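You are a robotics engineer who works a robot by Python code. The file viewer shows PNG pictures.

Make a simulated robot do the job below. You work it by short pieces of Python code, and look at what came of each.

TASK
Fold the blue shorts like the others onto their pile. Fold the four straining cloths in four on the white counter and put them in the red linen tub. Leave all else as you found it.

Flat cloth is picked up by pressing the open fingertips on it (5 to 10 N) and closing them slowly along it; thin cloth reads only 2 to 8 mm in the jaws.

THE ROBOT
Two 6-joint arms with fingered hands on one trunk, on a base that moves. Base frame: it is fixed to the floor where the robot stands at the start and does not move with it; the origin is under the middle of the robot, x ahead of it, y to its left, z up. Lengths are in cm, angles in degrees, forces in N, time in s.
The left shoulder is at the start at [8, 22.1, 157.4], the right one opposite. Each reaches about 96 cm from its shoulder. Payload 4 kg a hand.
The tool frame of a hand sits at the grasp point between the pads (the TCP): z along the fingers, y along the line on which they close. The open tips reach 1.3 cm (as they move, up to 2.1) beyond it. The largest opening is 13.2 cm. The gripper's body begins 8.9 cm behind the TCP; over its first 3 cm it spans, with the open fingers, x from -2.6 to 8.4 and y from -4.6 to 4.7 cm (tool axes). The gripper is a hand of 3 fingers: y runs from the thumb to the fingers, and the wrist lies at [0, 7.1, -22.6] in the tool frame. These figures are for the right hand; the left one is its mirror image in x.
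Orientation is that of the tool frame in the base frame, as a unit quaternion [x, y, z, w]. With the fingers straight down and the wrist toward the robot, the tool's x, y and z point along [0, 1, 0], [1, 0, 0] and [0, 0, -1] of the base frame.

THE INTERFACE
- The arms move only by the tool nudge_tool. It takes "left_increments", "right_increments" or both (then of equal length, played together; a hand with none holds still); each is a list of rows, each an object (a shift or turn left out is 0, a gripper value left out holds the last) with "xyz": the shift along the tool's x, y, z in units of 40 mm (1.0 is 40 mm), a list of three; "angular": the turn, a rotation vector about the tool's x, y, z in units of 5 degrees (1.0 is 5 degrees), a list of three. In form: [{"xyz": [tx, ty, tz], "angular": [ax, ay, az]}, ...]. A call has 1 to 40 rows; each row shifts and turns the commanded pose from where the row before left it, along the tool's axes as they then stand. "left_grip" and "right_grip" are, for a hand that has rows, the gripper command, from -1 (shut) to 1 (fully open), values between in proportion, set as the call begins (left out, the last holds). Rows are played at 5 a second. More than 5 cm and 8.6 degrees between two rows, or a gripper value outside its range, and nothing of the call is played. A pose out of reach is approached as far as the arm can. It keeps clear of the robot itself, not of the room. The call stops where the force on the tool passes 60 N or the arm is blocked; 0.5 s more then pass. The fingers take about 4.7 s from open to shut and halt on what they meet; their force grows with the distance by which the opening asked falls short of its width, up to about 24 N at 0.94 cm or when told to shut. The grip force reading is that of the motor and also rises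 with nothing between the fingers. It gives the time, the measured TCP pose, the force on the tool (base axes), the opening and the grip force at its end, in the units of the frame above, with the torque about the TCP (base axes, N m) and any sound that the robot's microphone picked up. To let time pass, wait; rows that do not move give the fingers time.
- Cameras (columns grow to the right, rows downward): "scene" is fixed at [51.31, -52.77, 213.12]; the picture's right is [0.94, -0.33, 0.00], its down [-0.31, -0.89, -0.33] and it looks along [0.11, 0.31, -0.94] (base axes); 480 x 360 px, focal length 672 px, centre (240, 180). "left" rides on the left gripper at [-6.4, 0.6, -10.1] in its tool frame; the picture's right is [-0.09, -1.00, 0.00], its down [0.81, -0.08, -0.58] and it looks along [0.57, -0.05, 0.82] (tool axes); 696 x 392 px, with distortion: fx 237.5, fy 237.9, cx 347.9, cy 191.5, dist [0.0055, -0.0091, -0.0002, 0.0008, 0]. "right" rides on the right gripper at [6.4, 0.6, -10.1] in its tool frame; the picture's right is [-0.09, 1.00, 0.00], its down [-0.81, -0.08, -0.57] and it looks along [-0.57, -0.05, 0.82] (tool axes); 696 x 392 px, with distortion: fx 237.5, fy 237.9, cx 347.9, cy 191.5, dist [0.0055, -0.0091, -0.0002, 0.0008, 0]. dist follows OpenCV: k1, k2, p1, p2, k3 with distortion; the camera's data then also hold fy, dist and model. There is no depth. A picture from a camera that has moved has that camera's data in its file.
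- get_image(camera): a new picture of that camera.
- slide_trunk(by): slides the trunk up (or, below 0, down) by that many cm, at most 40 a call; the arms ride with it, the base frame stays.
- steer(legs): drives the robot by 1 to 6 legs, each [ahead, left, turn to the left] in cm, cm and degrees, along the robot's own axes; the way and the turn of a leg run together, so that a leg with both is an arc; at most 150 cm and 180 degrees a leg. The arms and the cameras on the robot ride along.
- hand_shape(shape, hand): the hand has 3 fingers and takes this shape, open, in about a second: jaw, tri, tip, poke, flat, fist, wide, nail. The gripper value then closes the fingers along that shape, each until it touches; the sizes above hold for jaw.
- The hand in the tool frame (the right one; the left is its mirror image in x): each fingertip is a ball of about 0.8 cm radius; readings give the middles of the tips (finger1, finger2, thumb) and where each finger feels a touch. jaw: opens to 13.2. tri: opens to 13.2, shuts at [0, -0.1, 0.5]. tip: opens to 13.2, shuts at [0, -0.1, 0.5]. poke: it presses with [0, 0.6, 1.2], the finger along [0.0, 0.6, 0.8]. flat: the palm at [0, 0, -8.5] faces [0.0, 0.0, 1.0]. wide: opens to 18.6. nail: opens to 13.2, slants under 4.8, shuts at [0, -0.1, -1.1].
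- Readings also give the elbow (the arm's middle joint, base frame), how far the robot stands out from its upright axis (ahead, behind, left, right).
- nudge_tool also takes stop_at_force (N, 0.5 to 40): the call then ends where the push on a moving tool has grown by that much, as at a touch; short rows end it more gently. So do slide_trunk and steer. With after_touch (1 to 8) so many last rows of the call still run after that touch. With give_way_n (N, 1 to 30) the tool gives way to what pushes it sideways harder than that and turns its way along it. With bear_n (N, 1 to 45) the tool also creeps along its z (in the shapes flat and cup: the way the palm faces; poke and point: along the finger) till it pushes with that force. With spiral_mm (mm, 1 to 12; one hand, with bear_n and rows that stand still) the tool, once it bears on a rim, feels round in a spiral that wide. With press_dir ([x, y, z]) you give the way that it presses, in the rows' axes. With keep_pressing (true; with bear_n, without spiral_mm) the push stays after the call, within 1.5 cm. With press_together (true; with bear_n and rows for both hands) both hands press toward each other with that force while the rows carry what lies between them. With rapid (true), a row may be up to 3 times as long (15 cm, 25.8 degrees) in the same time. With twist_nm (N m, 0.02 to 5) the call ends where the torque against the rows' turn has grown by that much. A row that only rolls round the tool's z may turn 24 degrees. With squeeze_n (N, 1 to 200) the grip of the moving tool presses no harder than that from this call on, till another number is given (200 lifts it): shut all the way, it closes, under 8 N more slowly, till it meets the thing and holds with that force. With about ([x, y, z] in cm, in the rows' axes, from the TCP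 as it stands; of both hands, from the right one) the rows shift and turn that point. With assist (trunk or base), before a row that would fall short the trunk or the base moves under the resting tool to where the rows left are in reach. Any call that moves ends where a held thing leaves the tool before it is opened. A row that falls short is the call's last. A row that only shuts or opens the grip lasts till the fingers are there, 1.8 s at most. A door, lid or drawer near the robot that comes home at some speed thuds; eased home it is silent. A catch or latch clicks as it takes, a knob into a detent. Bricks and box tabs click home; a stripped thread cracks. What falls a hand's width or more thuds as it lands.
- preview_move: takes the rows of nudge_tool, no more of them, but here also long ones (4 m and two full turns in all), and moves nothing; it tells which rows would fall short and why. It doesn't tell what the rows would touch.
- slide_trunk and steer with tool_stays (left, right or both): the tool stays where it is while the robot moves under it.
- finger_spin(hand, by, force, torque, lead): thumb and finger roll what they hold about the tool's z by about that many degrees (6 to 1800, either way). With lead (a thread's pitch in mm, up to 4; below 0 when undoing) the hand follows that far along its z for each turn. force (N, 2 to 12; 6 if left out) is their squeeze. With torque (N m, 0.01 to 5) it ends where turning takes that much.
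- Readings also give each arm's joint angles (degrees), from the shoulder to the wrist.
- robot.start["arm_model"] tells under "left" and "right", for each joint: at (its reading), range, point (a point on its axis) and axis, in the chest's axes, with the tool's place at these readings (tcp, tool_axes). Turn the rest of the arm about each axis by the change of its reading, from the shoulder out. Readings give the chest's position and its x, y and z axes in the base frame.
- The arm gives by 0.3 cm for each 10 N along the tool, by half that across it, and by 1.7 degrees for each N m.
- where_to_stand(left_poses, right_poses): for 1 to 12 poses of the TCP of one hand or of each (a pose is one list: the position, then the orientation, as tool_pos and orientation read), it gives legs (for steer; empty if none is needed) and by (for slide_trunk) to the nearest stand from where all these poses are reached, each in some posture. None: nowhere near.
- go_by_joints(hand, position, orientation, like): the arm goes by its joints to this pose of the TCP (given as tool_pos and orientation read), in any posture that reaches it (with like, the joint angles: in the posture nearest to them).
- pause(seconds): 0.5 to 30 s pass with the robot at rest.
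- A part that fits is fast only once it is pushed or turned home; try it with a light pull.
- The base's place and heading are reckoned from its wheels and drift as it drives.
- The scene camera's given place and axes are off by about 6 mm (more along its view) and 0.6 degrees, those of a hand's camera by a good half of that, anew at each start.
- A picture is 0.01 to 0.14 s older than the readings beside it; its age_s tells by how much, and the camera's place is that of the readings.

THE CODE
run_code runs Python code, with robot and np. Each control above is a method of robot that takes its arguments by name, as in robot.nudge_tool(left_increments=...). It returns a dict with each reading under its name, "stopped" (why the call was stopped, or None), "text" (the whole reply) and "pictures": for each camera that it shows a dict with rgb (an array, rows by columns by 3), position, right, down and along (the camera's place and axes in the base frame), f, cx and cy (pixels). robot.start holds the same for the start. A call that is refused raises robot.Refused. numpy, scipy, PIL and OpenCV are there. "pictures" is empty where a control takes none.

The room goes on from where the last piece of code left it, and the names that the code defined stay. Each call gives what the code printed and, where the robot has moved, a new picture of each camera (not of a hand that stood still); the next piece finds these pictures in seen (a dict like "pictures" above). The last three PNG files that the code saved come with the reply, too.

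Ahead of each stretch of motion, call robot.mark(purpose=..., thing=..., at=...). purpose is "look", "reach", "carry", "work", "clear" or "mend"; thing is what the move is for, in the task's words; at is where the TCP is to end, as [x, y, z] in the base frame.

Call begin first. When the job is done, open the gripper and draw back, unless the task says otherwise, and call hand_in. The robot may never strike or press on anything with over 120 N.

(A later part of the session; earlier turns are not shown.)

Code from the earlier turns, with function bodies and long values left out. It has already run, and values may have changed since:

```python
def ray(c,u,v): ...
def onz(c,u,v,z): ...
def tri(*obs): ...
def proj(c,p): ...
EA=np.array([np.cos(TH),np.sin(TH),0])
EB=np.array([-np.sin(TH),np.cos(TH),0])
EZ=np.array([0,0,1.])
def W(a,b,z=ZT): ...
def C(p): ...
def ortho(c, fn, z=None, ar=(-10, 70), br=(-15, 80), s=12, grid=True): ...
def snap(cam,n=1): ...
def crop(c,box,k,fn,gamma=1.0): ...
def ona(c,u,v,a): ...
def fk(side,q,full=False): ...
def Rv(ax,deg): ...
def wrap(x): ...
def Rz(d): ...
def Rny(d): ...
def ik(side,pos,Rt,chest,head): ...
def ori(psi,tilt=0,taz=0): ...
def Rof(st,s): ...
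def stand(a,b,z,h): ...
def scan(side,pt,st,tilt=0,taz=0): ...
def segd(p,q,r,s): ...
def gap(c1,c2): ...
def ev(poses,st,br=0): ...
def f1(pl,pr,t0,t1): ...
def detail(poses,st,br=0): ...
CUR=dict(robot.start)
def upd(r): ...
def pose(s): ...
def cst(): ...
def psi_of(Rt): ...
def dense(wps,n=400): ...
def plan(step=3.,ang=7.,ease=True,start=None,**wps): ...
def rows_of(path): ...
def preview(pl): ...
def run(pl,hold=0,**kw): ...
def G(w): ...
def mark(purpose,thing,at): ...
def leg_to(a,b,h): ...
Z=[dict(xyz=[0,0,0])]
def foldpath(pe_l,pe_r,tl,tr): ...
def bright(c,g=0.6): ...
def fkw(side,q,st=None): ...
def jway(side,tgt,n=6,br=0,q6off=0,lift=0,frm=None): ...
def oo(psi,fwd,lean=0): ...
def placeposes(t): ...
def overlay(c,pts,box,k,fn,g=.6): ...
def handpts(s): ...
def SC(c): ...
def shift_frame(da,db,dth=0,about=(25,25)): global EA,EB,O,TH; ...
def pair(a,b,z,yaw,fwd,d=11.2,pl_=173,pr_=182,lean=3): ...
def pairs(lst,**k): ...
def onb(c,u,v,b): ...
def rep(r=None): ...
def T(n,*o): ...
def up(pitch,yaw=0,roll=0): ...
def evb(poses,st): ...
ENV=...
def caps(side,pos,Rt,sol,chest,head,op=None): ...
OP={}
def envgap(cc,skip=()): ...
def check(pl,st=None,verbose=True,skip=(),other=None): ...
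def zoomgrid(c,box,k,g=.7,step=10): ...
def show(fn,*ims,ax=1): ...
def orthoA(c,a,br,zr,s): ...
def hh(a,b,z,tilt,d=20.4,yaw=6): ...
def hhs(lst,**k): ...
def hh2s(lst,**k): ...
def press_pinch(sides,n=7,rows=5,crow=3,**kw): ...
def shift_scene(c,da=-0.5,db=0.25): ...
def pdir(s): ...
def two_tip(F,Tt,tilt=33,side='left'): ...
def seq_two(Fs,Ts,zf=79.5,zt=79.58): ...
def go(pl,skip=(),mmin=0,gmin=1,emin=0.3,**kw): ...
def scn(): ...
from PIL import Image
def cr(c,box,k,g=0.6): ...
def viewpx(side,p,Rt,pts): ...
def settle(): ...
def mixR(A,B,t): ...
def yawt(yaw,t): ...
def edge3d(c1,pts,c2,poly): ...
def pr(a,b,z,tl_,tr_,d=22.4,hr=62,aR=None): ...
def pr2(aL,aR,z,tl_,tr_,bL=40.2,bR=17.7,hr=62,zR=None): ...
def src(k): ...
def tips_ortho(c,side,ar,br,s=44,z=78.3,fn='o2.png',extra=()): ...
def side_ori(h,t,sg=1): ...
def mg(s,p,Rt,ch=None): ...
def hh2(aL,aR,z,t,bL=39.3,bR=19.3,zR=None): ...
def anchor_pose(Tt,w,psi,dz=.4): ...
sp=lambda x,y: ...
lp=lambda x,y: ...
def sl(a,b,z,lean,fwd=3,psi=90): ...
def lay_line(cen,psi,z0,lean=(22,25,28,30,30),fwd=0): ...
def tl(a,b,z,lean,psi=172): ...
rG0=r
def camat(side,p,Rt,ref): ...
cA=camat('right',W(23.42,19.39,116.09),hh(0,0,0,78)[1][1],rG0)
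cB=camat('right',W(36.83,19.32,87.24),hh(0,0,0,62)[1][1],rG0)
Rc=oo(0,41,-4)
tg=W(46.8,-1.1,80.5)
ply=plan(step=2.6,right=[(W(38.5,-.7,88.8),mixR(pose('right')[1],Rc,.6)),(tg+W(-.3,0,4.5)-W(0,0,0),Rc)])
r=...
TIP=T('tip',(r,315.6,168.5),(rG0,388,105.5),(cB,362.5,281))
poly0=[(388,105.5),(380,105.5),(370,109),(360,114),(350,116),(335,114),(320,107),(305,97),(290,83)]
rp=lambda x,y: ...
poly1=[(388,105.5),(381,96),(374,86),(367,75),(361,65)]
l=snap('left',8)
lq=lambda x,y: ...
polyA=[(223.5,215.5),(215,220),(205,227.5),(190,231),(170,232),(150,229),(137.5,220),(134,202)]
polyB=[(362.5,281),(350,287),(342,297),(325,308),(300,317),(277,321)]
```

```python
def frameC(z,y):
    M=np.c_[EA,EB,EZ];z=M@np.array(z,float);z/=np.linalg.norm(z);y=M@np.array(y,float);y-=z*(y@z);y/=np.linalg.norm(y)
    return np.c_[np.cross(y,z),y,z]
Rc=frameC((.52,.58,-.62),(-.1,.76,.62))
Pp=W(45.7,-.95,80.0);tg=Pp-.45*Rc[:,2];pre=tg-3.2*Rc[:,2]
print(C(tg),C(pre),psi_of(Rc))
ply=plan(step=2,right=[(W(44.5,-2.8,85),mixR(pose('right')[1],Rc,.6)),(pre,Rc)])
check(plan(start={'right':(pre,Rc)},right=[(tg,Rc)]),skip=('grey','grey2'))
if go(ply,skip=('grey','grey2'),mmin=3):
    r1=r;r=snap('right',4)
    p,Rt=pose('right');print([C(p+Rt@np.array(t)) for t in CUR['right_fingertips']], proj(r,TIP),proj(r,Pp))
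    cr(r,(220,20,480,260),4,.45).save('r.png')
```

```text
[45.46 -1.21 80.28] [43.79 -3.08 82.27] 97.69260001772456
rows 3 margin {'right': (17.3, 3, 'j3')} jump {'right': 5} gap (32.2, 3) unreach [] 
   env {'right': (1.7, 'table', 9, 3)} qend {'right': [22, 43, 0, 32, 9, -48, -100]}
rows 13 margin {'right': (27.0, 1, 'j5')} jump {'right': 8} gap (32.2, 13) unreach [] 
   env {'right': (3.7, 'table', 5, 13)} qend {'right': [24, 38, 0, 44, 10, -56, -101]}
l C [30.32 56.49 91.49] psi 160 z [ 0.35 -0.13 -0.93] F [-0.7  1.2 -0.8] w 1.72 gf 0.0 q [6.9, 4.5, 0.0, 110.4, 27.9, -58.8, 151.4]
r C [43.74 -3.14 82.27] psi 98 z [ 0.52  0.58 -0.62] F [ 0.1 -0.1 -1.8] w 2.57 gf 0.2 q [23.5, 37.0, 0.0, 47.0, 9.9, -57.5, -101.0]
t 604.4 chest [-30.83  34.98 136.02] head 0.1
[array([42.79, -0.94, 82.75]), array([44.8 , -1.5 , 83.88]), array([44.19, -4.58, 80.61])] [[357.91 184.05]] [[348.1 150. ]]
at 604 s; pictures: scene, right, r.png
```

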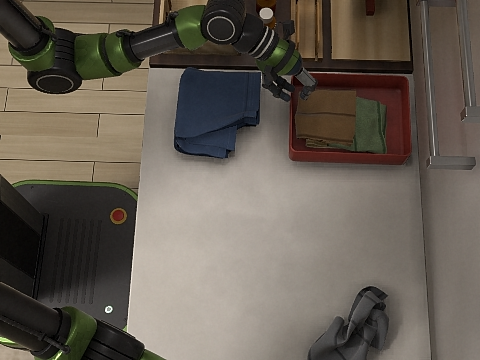

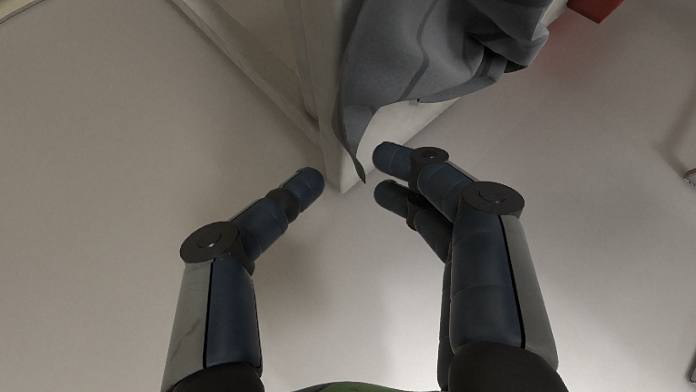

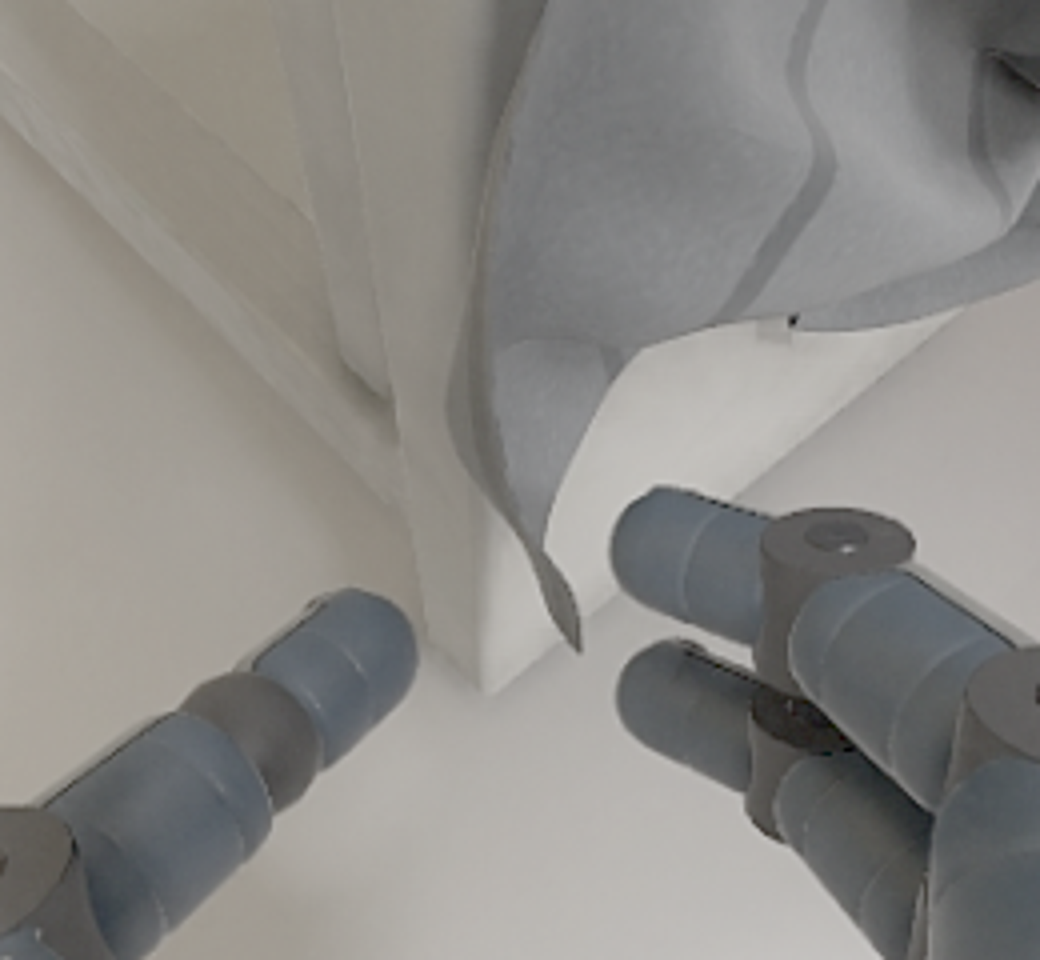

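```python
TIP2=T('tip',(r,365.3,183.3),(r1,315.6,168.5))
d=(TIP2-TIP)*.8;print(d)
tg2=tg+d
if np.linalg.norm(d)<1 and go(plan(step=1.2,right=[(tg2,Rc)]),skip=('grey','grey2'),mmin=3):
    r2=snap('right',2)
    r0=upd(robot.nudge_tool(right_increments=Z*2,right_grip=-1,squeeze_n=14));rep(r0);print(r0['right_fingertips']);OP['right']=.3
    r=snap('right',3)
    Image.fromarray(np.hstack([np.array(cr(x,(270,60,430,260),4,.45)) for x in (r2,r)])).save('r.png')
```

```text
tip [46.51 -1.44 82.17] [0.02, 0.02]
[-0.24  0.28  0.33]
rows 4 margin {'right': (21.1, 4, 'j3')} jump {'right': 3} gap (32.2, 4) unreach [] 
   env {'right': (1.6, 'table', 9, 4)} qend {'right': [21, 41, 0, 36, 9, -50, -99]}
l C [30.33 56.51 91.49] psi 160 z [ 0.35 -0.13 -0.93] F [-0.8  1.2 -0.9] w 1.72 gf 0.0 q [6.9, 4.5, 0.0, 110.4, 27.9, -58.8, 151.4]
r C [45.15 -1.01 80.67] psi 98 z [ 0.52  0.58 -0.62] F [-0.  -0.2 -2.1] w 2.57 gf 0.1 q [21.1, 39.6, 0.0, 39.7, 9.1, -52.4, -99.0]
t 605.7 chest [-30.81  35.   136.02] head 0.1
l C [30.33 56.5  91.49] psi 160 z [ 0.35 -0.13 -0.93] F [-0.7  1.1 -0.8] w 1.72 gf 0.0 q [6.9, 4.5, 0.0, 110.4, 27.9, -58.8, 151.4]
r C [45.13 -1.02 80.66] psi 98 z [ 0.52  0.58 -0.62] F [ 0.3 -0.1 -1.8] w 0.0 gf 13.6 q [21.1, 39.5, 0.0, 39.7, 9.0, -52.4, -99.0]
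t 607.6 chest [-30.82  35.   136.02] head 0.1
[[1.16, 0.58, 0.74], [-1.22, 0.38, 0.56], [-0.04, -0.62, 0.54]]
at 608 s; pictures: scene, right, r.png
```

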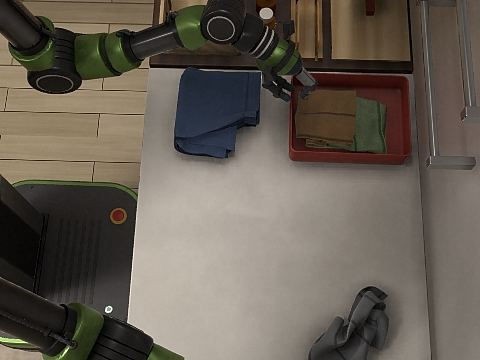

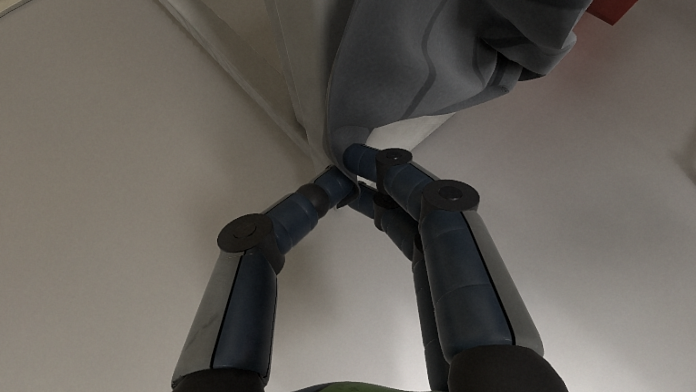

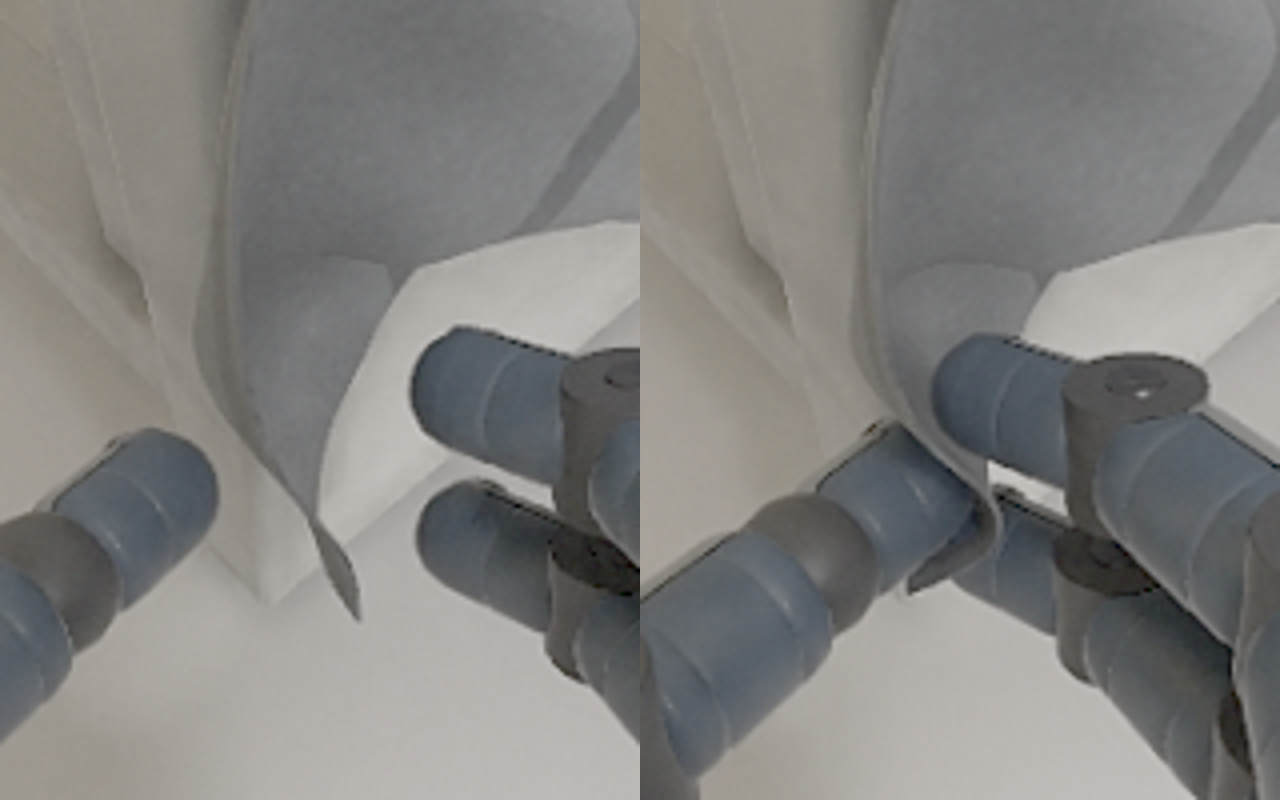

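```python
ENV.pop('grey',None);ENV.pop('grey2',None)
OP['left']=2.6
Ls=side_ori(-55,75,-1);L0=pose('left')[1];Rh=yawt(55,64)
ply=plan(step=2.6,right=[(W(44,2,87),mixR(Rc,Rh,.2)),(W(39.5,12,96.5),mixR(Rc,Rh,.65)),(W(34,23,101.6),Rh)],
   left=[(W(28.5,51,92.5),mixR(L0,Ls,.3)),(W(25,44,92),mixR(L0,Ls,.68)),(W(22,38,90),Ls)])
mark('carry','grey straining cloth',W(34,23,114.6))
if go(ply,mmin=2,left_grip=G(2.6)):
    r0=upd(robot.slide_trunk(by=13));rep(r0);print(CUR['right_fingertips'])
    settle();settle()
    l=snap('left',3);c=scn();r=snap('right',2)
    cr(l,(0,0,696,392),2,.6).save('l.png')
    cr(c,(260,200,370,310),9,.5).save('s.png')
```

```text
rows 20 margin {'right': (5.9, 20, 'j5'), 'left': (14.9, 20, 'j5')} jump {'right': 4, 'left': 10} gap (18.6, 20) unreach [] 
   env {'right': (1.6, 'table', 9, 1), 'left': (4.8, 'pile', 2, 20)} qend {'right': [5, 21, 0, 102, 22, -109, -50], 'left': [4, 1, 0, 91, 79, -100, 9]}
l C [21.99 37.99 89.99] psi 35 z [ 0.56 -0.79 -0.26] F [ 0.2  1.  -1.8] w 2.65 gf 0.2 q [4.3, 0.3, 0.0, 91.7, 78.9, -100.2, 9.6]
r C [ 33.85  23.07 101.62] psi 55 z [ 0.51  0.74 -0.44] F [ 1.1 -0.3 -2.4] w 0.0 gf 14.3 q [4.7, 20.3, 0.0, 103.3, 22.0, -109.4, -50.1]
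t 612.2 chest [-30.89  35.06 136.02] head 0.1
l C [ 22.04  38.   102.96] psi 35 z [ 0.55 -0.79 -0.26] F [ 0.2  0.8 -1.6] w 2.65 gf 0.0 q [4.3, 0.3, 0.0, 91.6, 78.8, -100.2, 9.6]
r C [ 33.91  23.03 114.54] psi 55 z [ 0.51  0.74 -0.44] F [ 0.6  0.1 -1.6] w 0.0 gf 13.8 q [4.8, 20.3, 0.0, 103.1, 22.1, -109.3, -50.3]
t 614.6 chest [-30.83  35.06 149.06] head 0.1
[[1.16, 0.58, 0.74], [-1.25, 0.33, 0.61], [-0.04, -0.62, 0.54]]
at 619 s; pictures: scene, right, left, l.png, s.png
```

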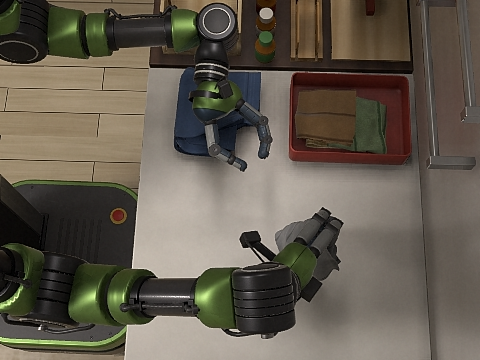

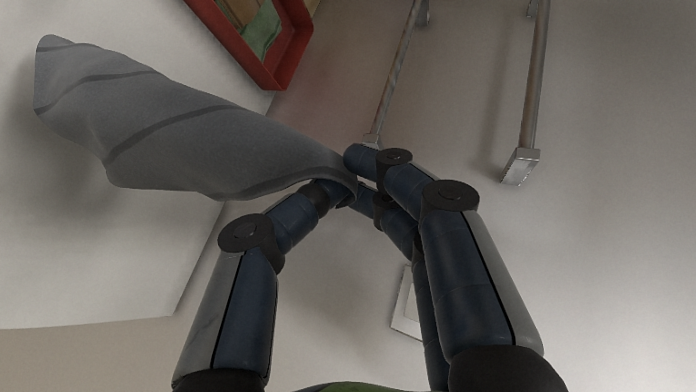

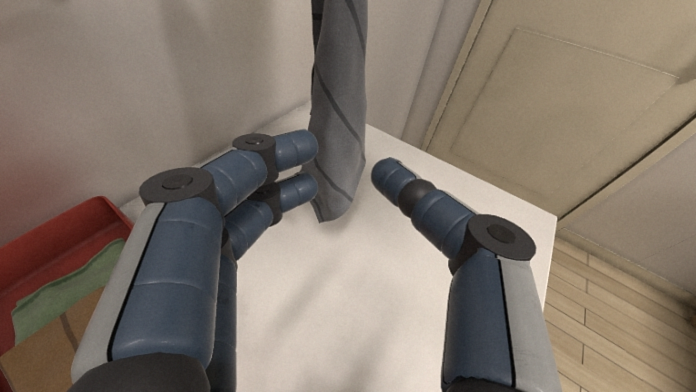

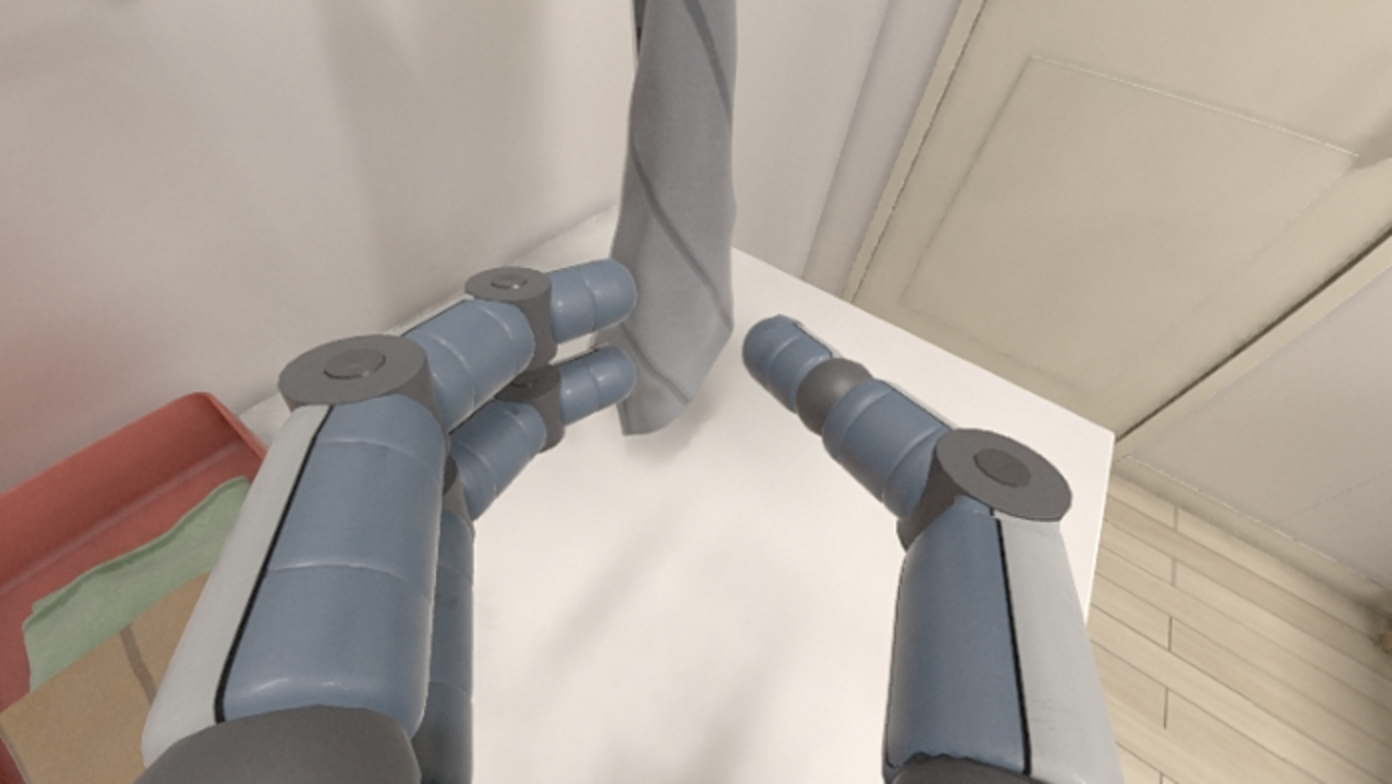

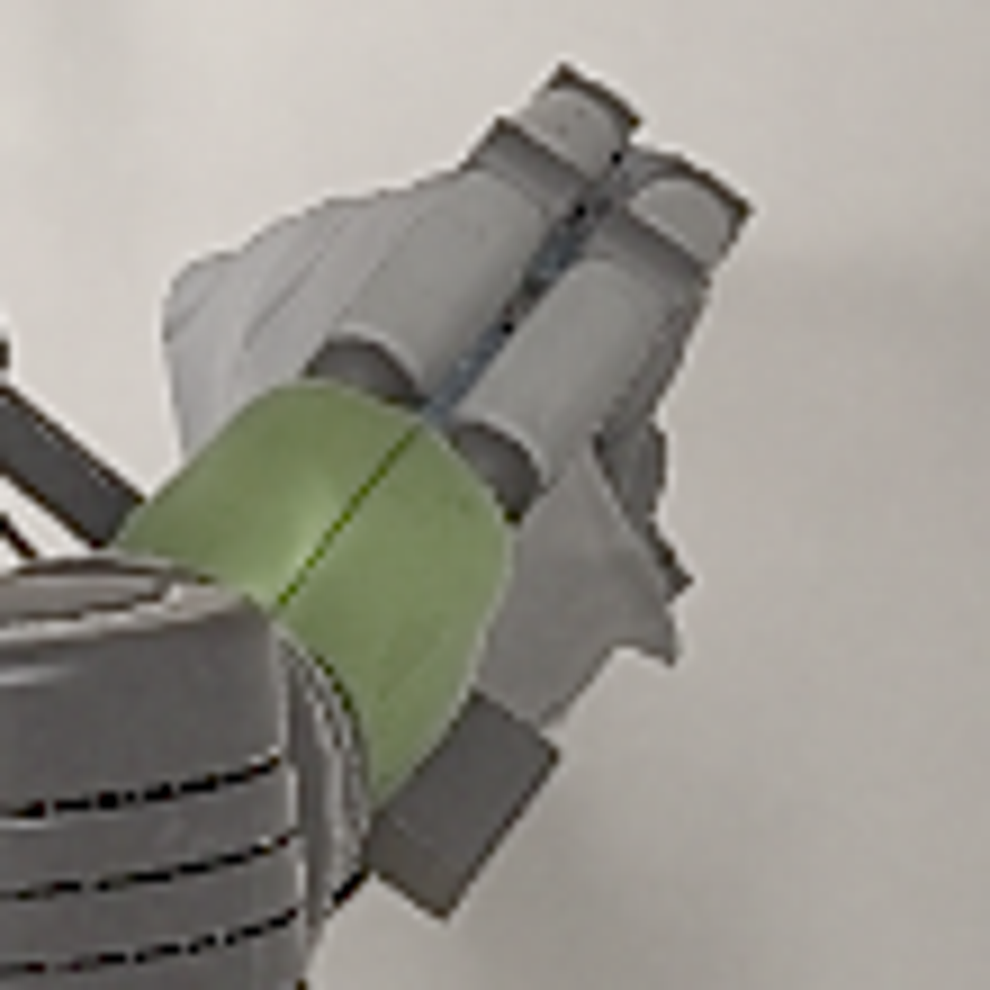

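```python
sp=lambda x,y:(260+x/9,200+y/9)
for q in [(675,660),(615,645),(540,725),(690,580)]: print([C(onz(c,*sp(*q),z)).round(1).tolist() for z in (90,93)])
for yaw in (-110,-120,-130):
  for t in (56,62):
    ys=np.linspace(55,yaw,6)[1:]
    Rw=[(W(a_,b_,114.5),yawt(y_,t_)) for y_,a_,b_,t_ in zip(ys,(34,34.5,36,36.5,35.3),(23.5,24,24.5,25,25.5),(66,70,70,66,t))]
    Lw=[(W(22-f,38-10*f,103-7*f),side_ori(-55+58*f,75-10*f,-1)) for f in (.2,.4,.6,.8,1)]
    print(yaw,t);check(plan(step=2.6,ang=8,right=Rw,left=Lw))
```

```text
[[37.9, 20.5, 90.0], [37.5, 19.9, 93.0]]
[[36.7, 20.8, 90.0], [36.3, 20.2, 93.0]]
[[35.1, 19.1, 90.0], [34.7, 18.5, 93.0]]
[[38.2, 22.2, 90.0], [37.8, 21.6, 93.0]]
-110 56
rows 23 margin {'right': (5.5, 18, 'j5'), 'left': (9.4, 14, 'j1')} jump {'right': 9, 'left': 18} gap (8.9, 12) unreach [] 
   env {'right': (6.6, 'rail2', 3, 22), 'left': (15.7, 'table', 5, 23)} qend {'right': [-22, 60, 0, 35, -12, -105, 130], 'left': [-45, -7, 0, 93, -17, -16, 124]}
-110 62
rows 23 margin {'right': (5.5, 18, 'j5'), 'left': (9.4, 14, 'j1')} jump {'right': 12, 'left': 18} gap (8.8, 12) unreach [('r', 23)] 
   env {'right': (6.6, 'rail2', 3, 22), 'left': (15.7, 'table', 5, 23)} qend {'right': [-24, 64, 0, 23, -17, -101, 129], 'left': [-45, -7, 0, 93, -17, -16, 124]}
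-120 56
rows 24 margin {'right': (5.9, 18, 'j5'), 'left': (9.4, 15, 'j1')} jump {'right': 9, 'left': 17} gap (8.8, 12) unreach [('r', 23), ('r', 24)] 
   env {'right': (6.2, 'rail2', 3, 22), 'left': (15.7, 'table', 5, 24)} qend {'right': [-23, 65, 0, 24, -14, -101, 132], 'left': [-45, -7, 0, 93, -17, -16, 124]}
-120 62
rows 24 margin {'right': (5.9, 18, 'j5'), 'left': (9.4, 15, 'j1')} jump {'right': 14, 'left': 17} gap (8.8, 12) unreach [('r', 22), ('r', 23), ('r', 24)] 
   env {'right': (6.4, 'rail2', 3, 21), 'left': (15.7, 'table', 5, 24)} qend {'right': [-25, 63, 0, 25, -20, -102, 125], 'left': [-45, -7, 0, 93, -17, -16, 124]}
-130 56
rows 25 margin {'right': (3.2, 21, 'j3'), 'left': (9.5, 16, 'j1')} jump {'right': 15, 'left': 16} gap (8.7, 12) unreach [('r', 22), ('r', 23), ('r', 24), ('r', 25)] 
   env {'right': (6.1, 'rail2', 3, 21), 'left': (15.7, 'table', 5, 25)} qend {'right': [-24, 67, 0, 18, -18, -98, 128], 'left': [-45, -7, 0, 93, -17, -16, 124]}
-130 62
rows 25 margin {'right': (6.0, 17, 'j5'), 'left': (9.5, 16, 'j1')} jump {'right': 13, 'left': 17} gap (8.7, 12) unreach [('r', 21), ('r', 22), ('r', 23), ('r', 24), ('r', 25)] 
   env {'right': (6.8, 'rail2', 3, 20), 'left': (15.7, 'table', 5, 25)} qend {'right': [-25, 58, 0, 33, -22, -105, 118], 'left': [-45, -7, 0, 93, -17, -16, 124]}
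at 619 s; pictures: none, as the robot has not moved
```

```python
ys=np.linspace(55,-112,6)[1:]
Rw=[(W(a_,b_,114.5),yawt(y_,t_)) for y_,a_,b_,t_ in zip(ys,(34,34.5,36,36,34),(23.3,23.6,24,24.3,24.5),(66,70,70,66,57))]
Lw=[(W(22+.5*f,38-11.5*f,103-6.5*f),side_ori(-55+58*f,75-10*f,-1)) for f in (.2,.4,.6,.8,1)]
mark('reach','grey straining cloth second corner',W(30,26,93.5))
if go(plan(step=2.6,ang=7,right=Rw,left=Lw),mmin=2,hold=3):
    settle();settle()
    l=snap('left',3);c=scn();r=snap('right',2)
    cr(l,(150,0,550,330),3,.6).save('l.png')
    cr(c,(250,190,360,300),9,.5).save('s.png')
```

```text
rows 26 margin {'right': (4.6, 20, 'j5'), 'left': (11.2, 15, 'j1')} jump {'right': 8, 'left': 15} gap (8.0, 13) unreach [] 
   env {'right': (7.7, 'rail2', 3, 24), 'left': (16.2, 'table', 5, 26)} qend {'right': [-22, 57, 0, 41, -13, -109, 131], 'left': [-45, -4, 0, 91, -16, -17, 123]}
l C [22.5  26.57 96.53] psi 93 z [ 0.91  0.05 -0.42] F [-2.7  3.  -1. ] w 2.65 gf 0.0 q [-45.0, -4.6, 0.0, 92.1, -18.4, -17.1, 125.9]
r C [ 33.91  24.42 114.58] psi -112 z [-0.31 -0.78 -0.54] F [-0.9 -2.6  2.4] w 0.0 gf 14.1 q [-22.3, 55.6, 0.0, 44.0, -13.2, -111.0, 130.7]
t 625.4 chest [-30.82  35.1  149.06] head 0.1
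at 630 s; pictures: scene, right, left, l.png, s.png
```

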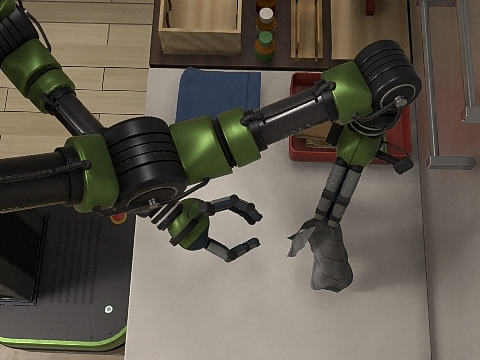

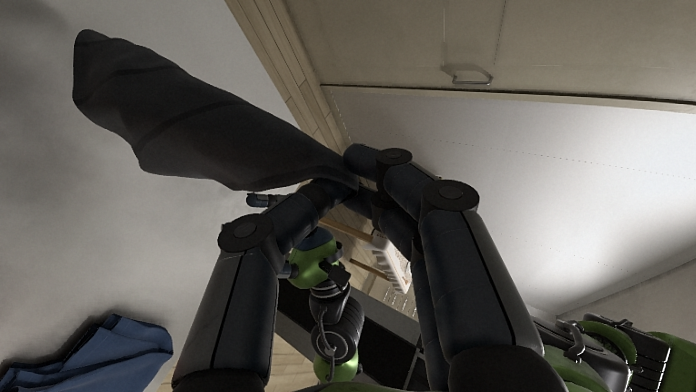

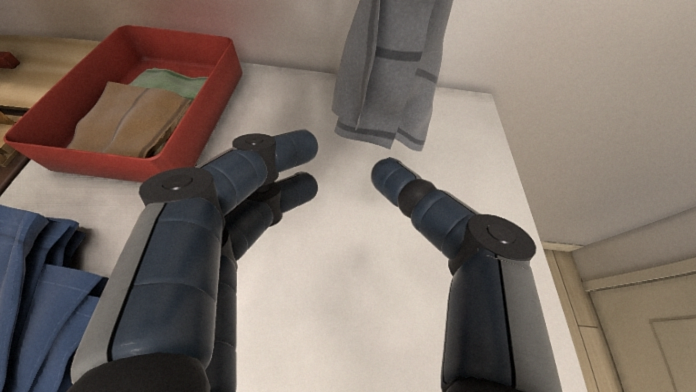

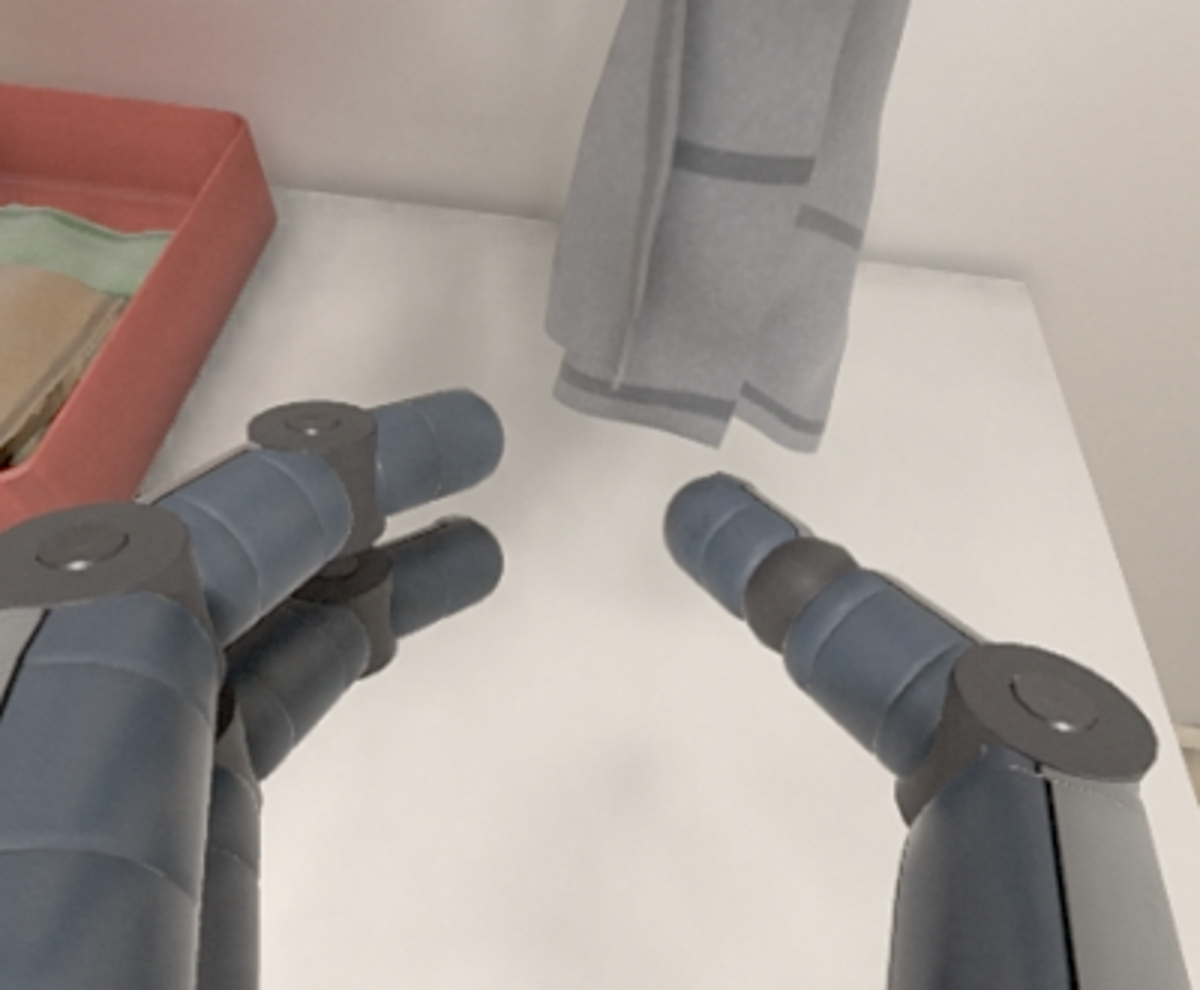

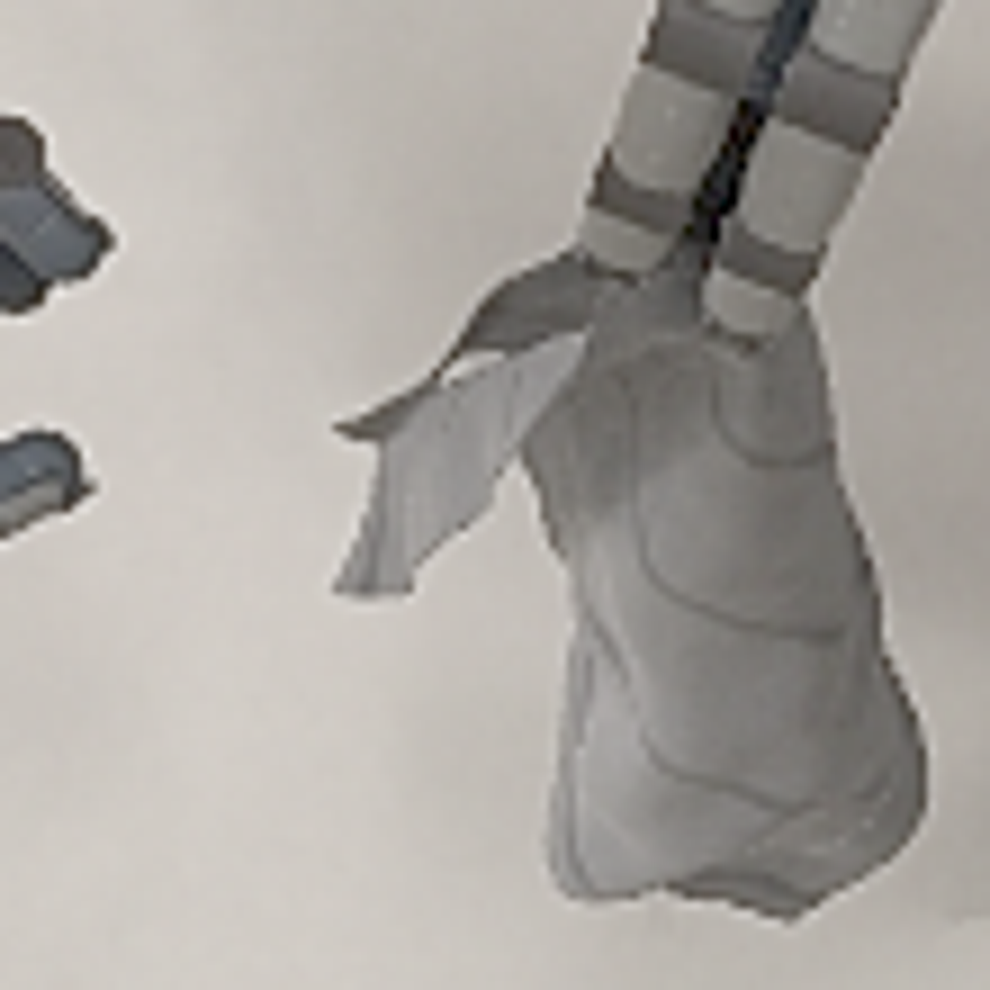

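```python
sp=lambda x,y:(250+x/9,190+y/9);lp=lambda x,y:(150+x/3,y/3)
K=T('K',(l,*lp(617,388)),(c,*sp(335,430)));Bc=T('B',(l,*lp(720,448)),(c,*sp(335,592)))
for p in edge3d(l,[lp(*q) for q in [(628,340),(645,270),(662,190),(676,110),(686,10)]],c,[sp(*q) for q in [(335,430),(385,408),(435,378),(465,330),(495,290),(570,252)]]): print('hem',p)
for p in edge3d(l,[lp(*q) for q in [(690,437),(640,424),(590,414),(556,398)]],c,[sp(*q) for q in [(335,592),(355,545),(372,490),(380,440),(410,410),(440,385),(500,352)]]): print('Blow',p)
for p in edge3d(l,[lp(*q) for q in [(735,410),(760,330),(795,225),(812,180)]],c,[sp(*q) for q in [(335,592),(410,592),(440,545),(490,500),(520,452),(590,335)]]): print('Bside',p)
l=snap('left',6);cr(l,(320,40,450,170),8,.8).save('l.png')
```

```text
K [28.86 26.3  93.74] [0.14, 0.14]
B [28.98 23.33 91.91] [0.12, 0.12]
hem (array([29.61, 26.33, 94.67]), 0.0)
hem (array([29.99, 26.18, 96.35]), 0.0)
hem (array([30.38, 26.09, 97.97]), 0.0)
hem (array([30.56, 26.08, 99.44]), 0.0)
hem (array([ 30.75,  26.2 , 100.96]), 0.0)
Blow (array([29.35, 24.25, 91.87]), 0.0)
Blow (array([29.74, 25.62, 91.69]), 0.01)
Blow (array([30.32, 27.04, 91.21]), 0.0)
Blow (array([31.43, 28.13, 90.51]), 0.01)
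Bside (array([30.04, 23.13, 92.4 ]), 0.0)
Bside (array([30.54, 23.1 , 94.71]), 0.0)
Bside (array([30.77, 23.1 , 97.37]), 0.0)
Bside (array([30.87, 23.04, 98.31]), 0.01)
at 630 s; pictures: l.png
```

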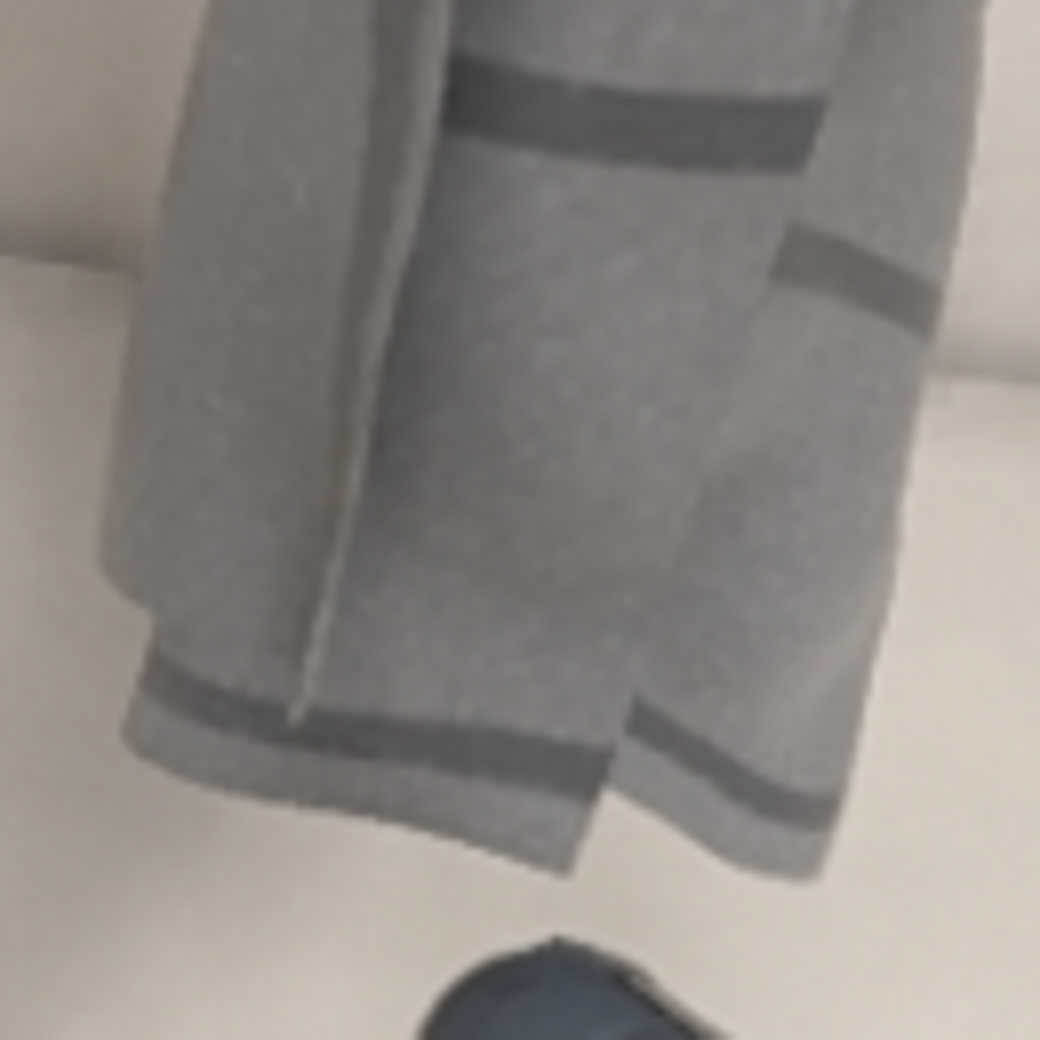

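```python
Lg=side_ori(8,65,-1);Pp=W(30.6,26.9,95.1);tg=Pp-.45*Lg[:,2];OP['left']=1.7
if go(plan(step=1.6,left=[(tg-3.2*Lg[:,2],Lg),(tg,Lg)]),mmin=2,left_grip=G(1.7),hold=1):
    l=snap('left',4);c=scn()
    p,Rt=pose('left');print([C(p+Rt@np.array(t)) for t in CUR['left_fingertips']])
    cr(l,(270,60,450,250),5,.8).save('l.png')
    cr(c,(260,205,340,285),12,.5).save('s.png')
```

```text
rows 7 margin {'left': (19.2, 1, 'j1')} jump {'left': 3} gap (10.2, 7) unreach [] 
   env {'left': (14.9, 'table', 5, 7)} qend {'left': [-39, 7, 0, 77, -18, -13, 126]}
l C [30.15 26.8  95.23] psi 98 z [ 0.9   0.12 -0.42] F [-2.9  3.  -1.1] w 1.76 gf 0.0 q [-39.3, 5.7, 0.0, 78.5, -18.5, -13.6, 126.0]
r C [ 33.9   24.4  114.58] psi -112 z [-0.31 -0.78 -0.54] F [-0.9 -2.4  2.2] w 0.0 gf 13.6 q [-22.3, 55.5, 0.0, 44.2, -13.3, -111.1, 130.7]
t 632.3 chest [-30.78  35.09 149.06] head 0.1
[array([30.98, 28.58, 96.12]), array([29.88, 28.37, 93.99]), array([30.8 , 25.04, 95.06])]
at 633 s; pictures: scene, left, l.png, s.png
```

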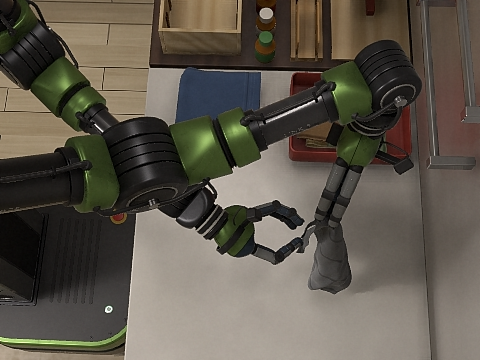

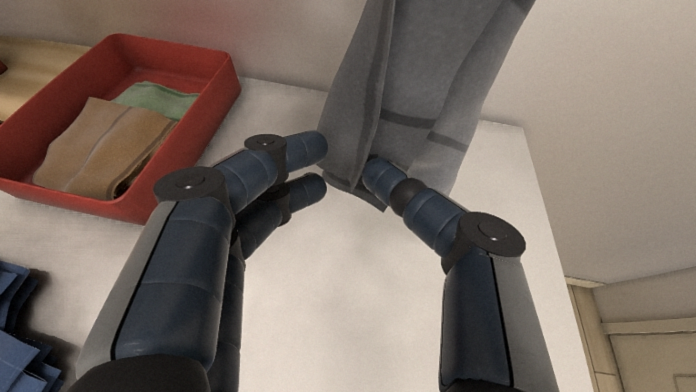

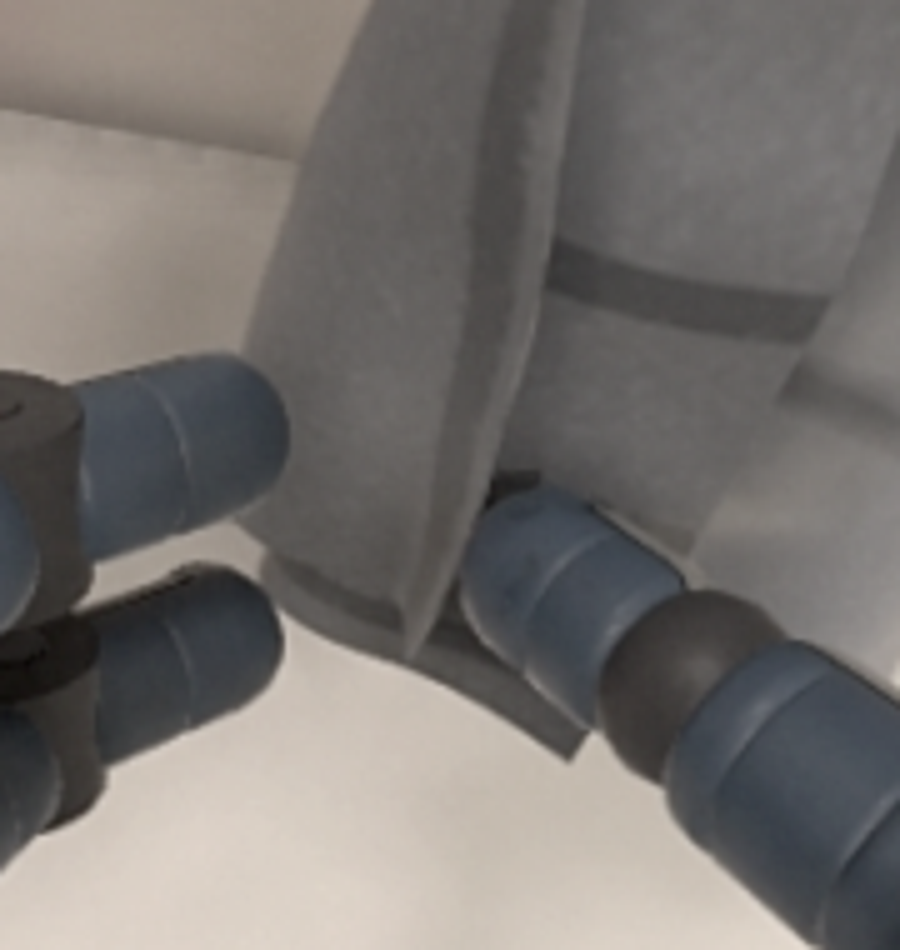

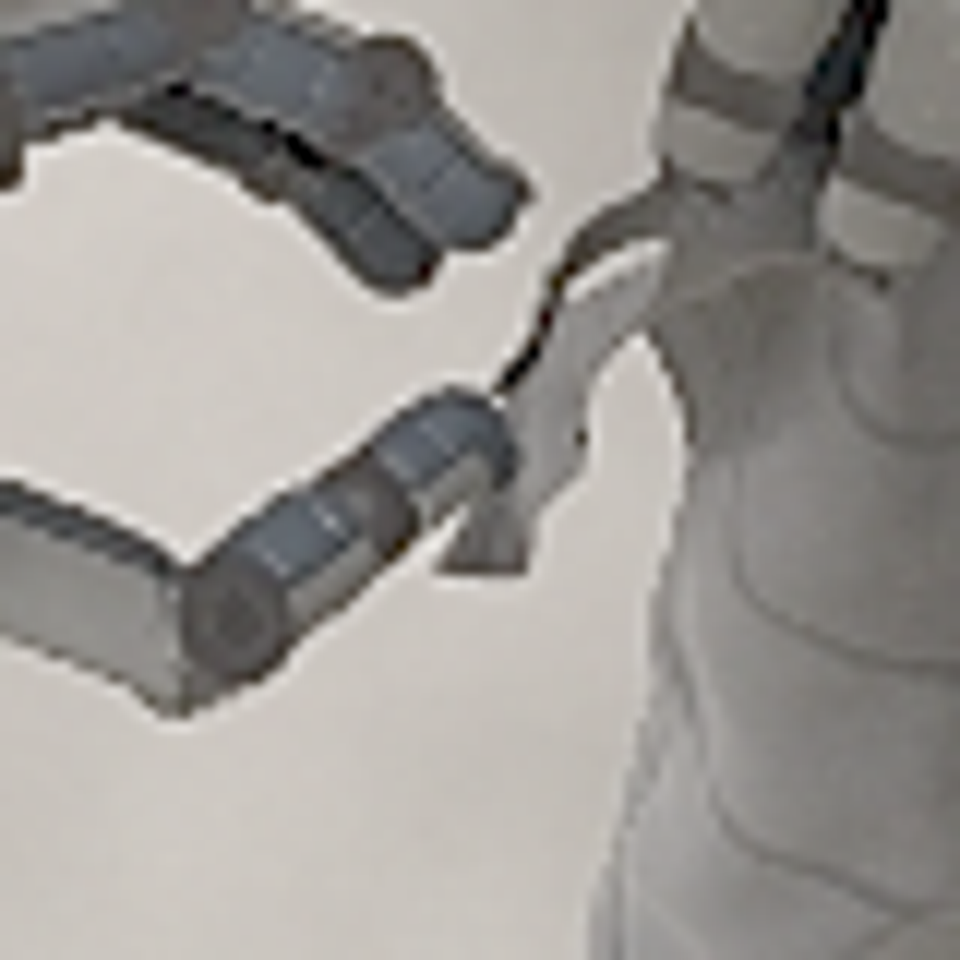

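```python
P,Rn=pose('left')
if go(plan(step=.7,left=[(W(28.9,26.8,94.8),Lg)]),mmin=2,hold=2):
    settle()
    l=snap('left',4);c=scn()
    p,Rt=pose('left');print([C(p+Rt@np.array(t)) for t in CUR['left_fingertips']])
    cr(l,(270,60,450,250),5,.8).save('l.png')
    cr(c,(260,205,340,285),12,.5).save('s.png')
```

```text
rows 4 margin {'left': (27.1, 4, 'j1')} jump {'left': 2} gap (10.3, 0) unreach [] 
   env {'left': (14.5, 'table', 5, 3)} qend {'left': [-41, 5, 0, 78, -23, -13, 131]}
l C [28.92 26.74 94.82] psi 98 z [ 0.9   0.12 -0.42] F [-2.3  2.8 -0.8] w 1.76 gf 0.0 q [-40.4, 4.4, 0.0, 79.3, -23.4, -13.6, 131.2]
r C [ 33.92  24.4  114.57] psi -112 z [-0.31 -0.78 -0.54] F [-0.8 -2.7  2.6] w 0.0 gf 14.0 q [-22.3, 55.5, 0.0, 44.1, -13.3, -111.0, 130.7]
t 637.4 chest [-30.77  35.09 149.06] head 0.1
[array([29.76, 28.52, 95.71]), array([28.66, 28.31, 93.58]), array([29.58, 24.98, 94.65])]
at 640 s; pictures: scene, left, l.png, s.png
```

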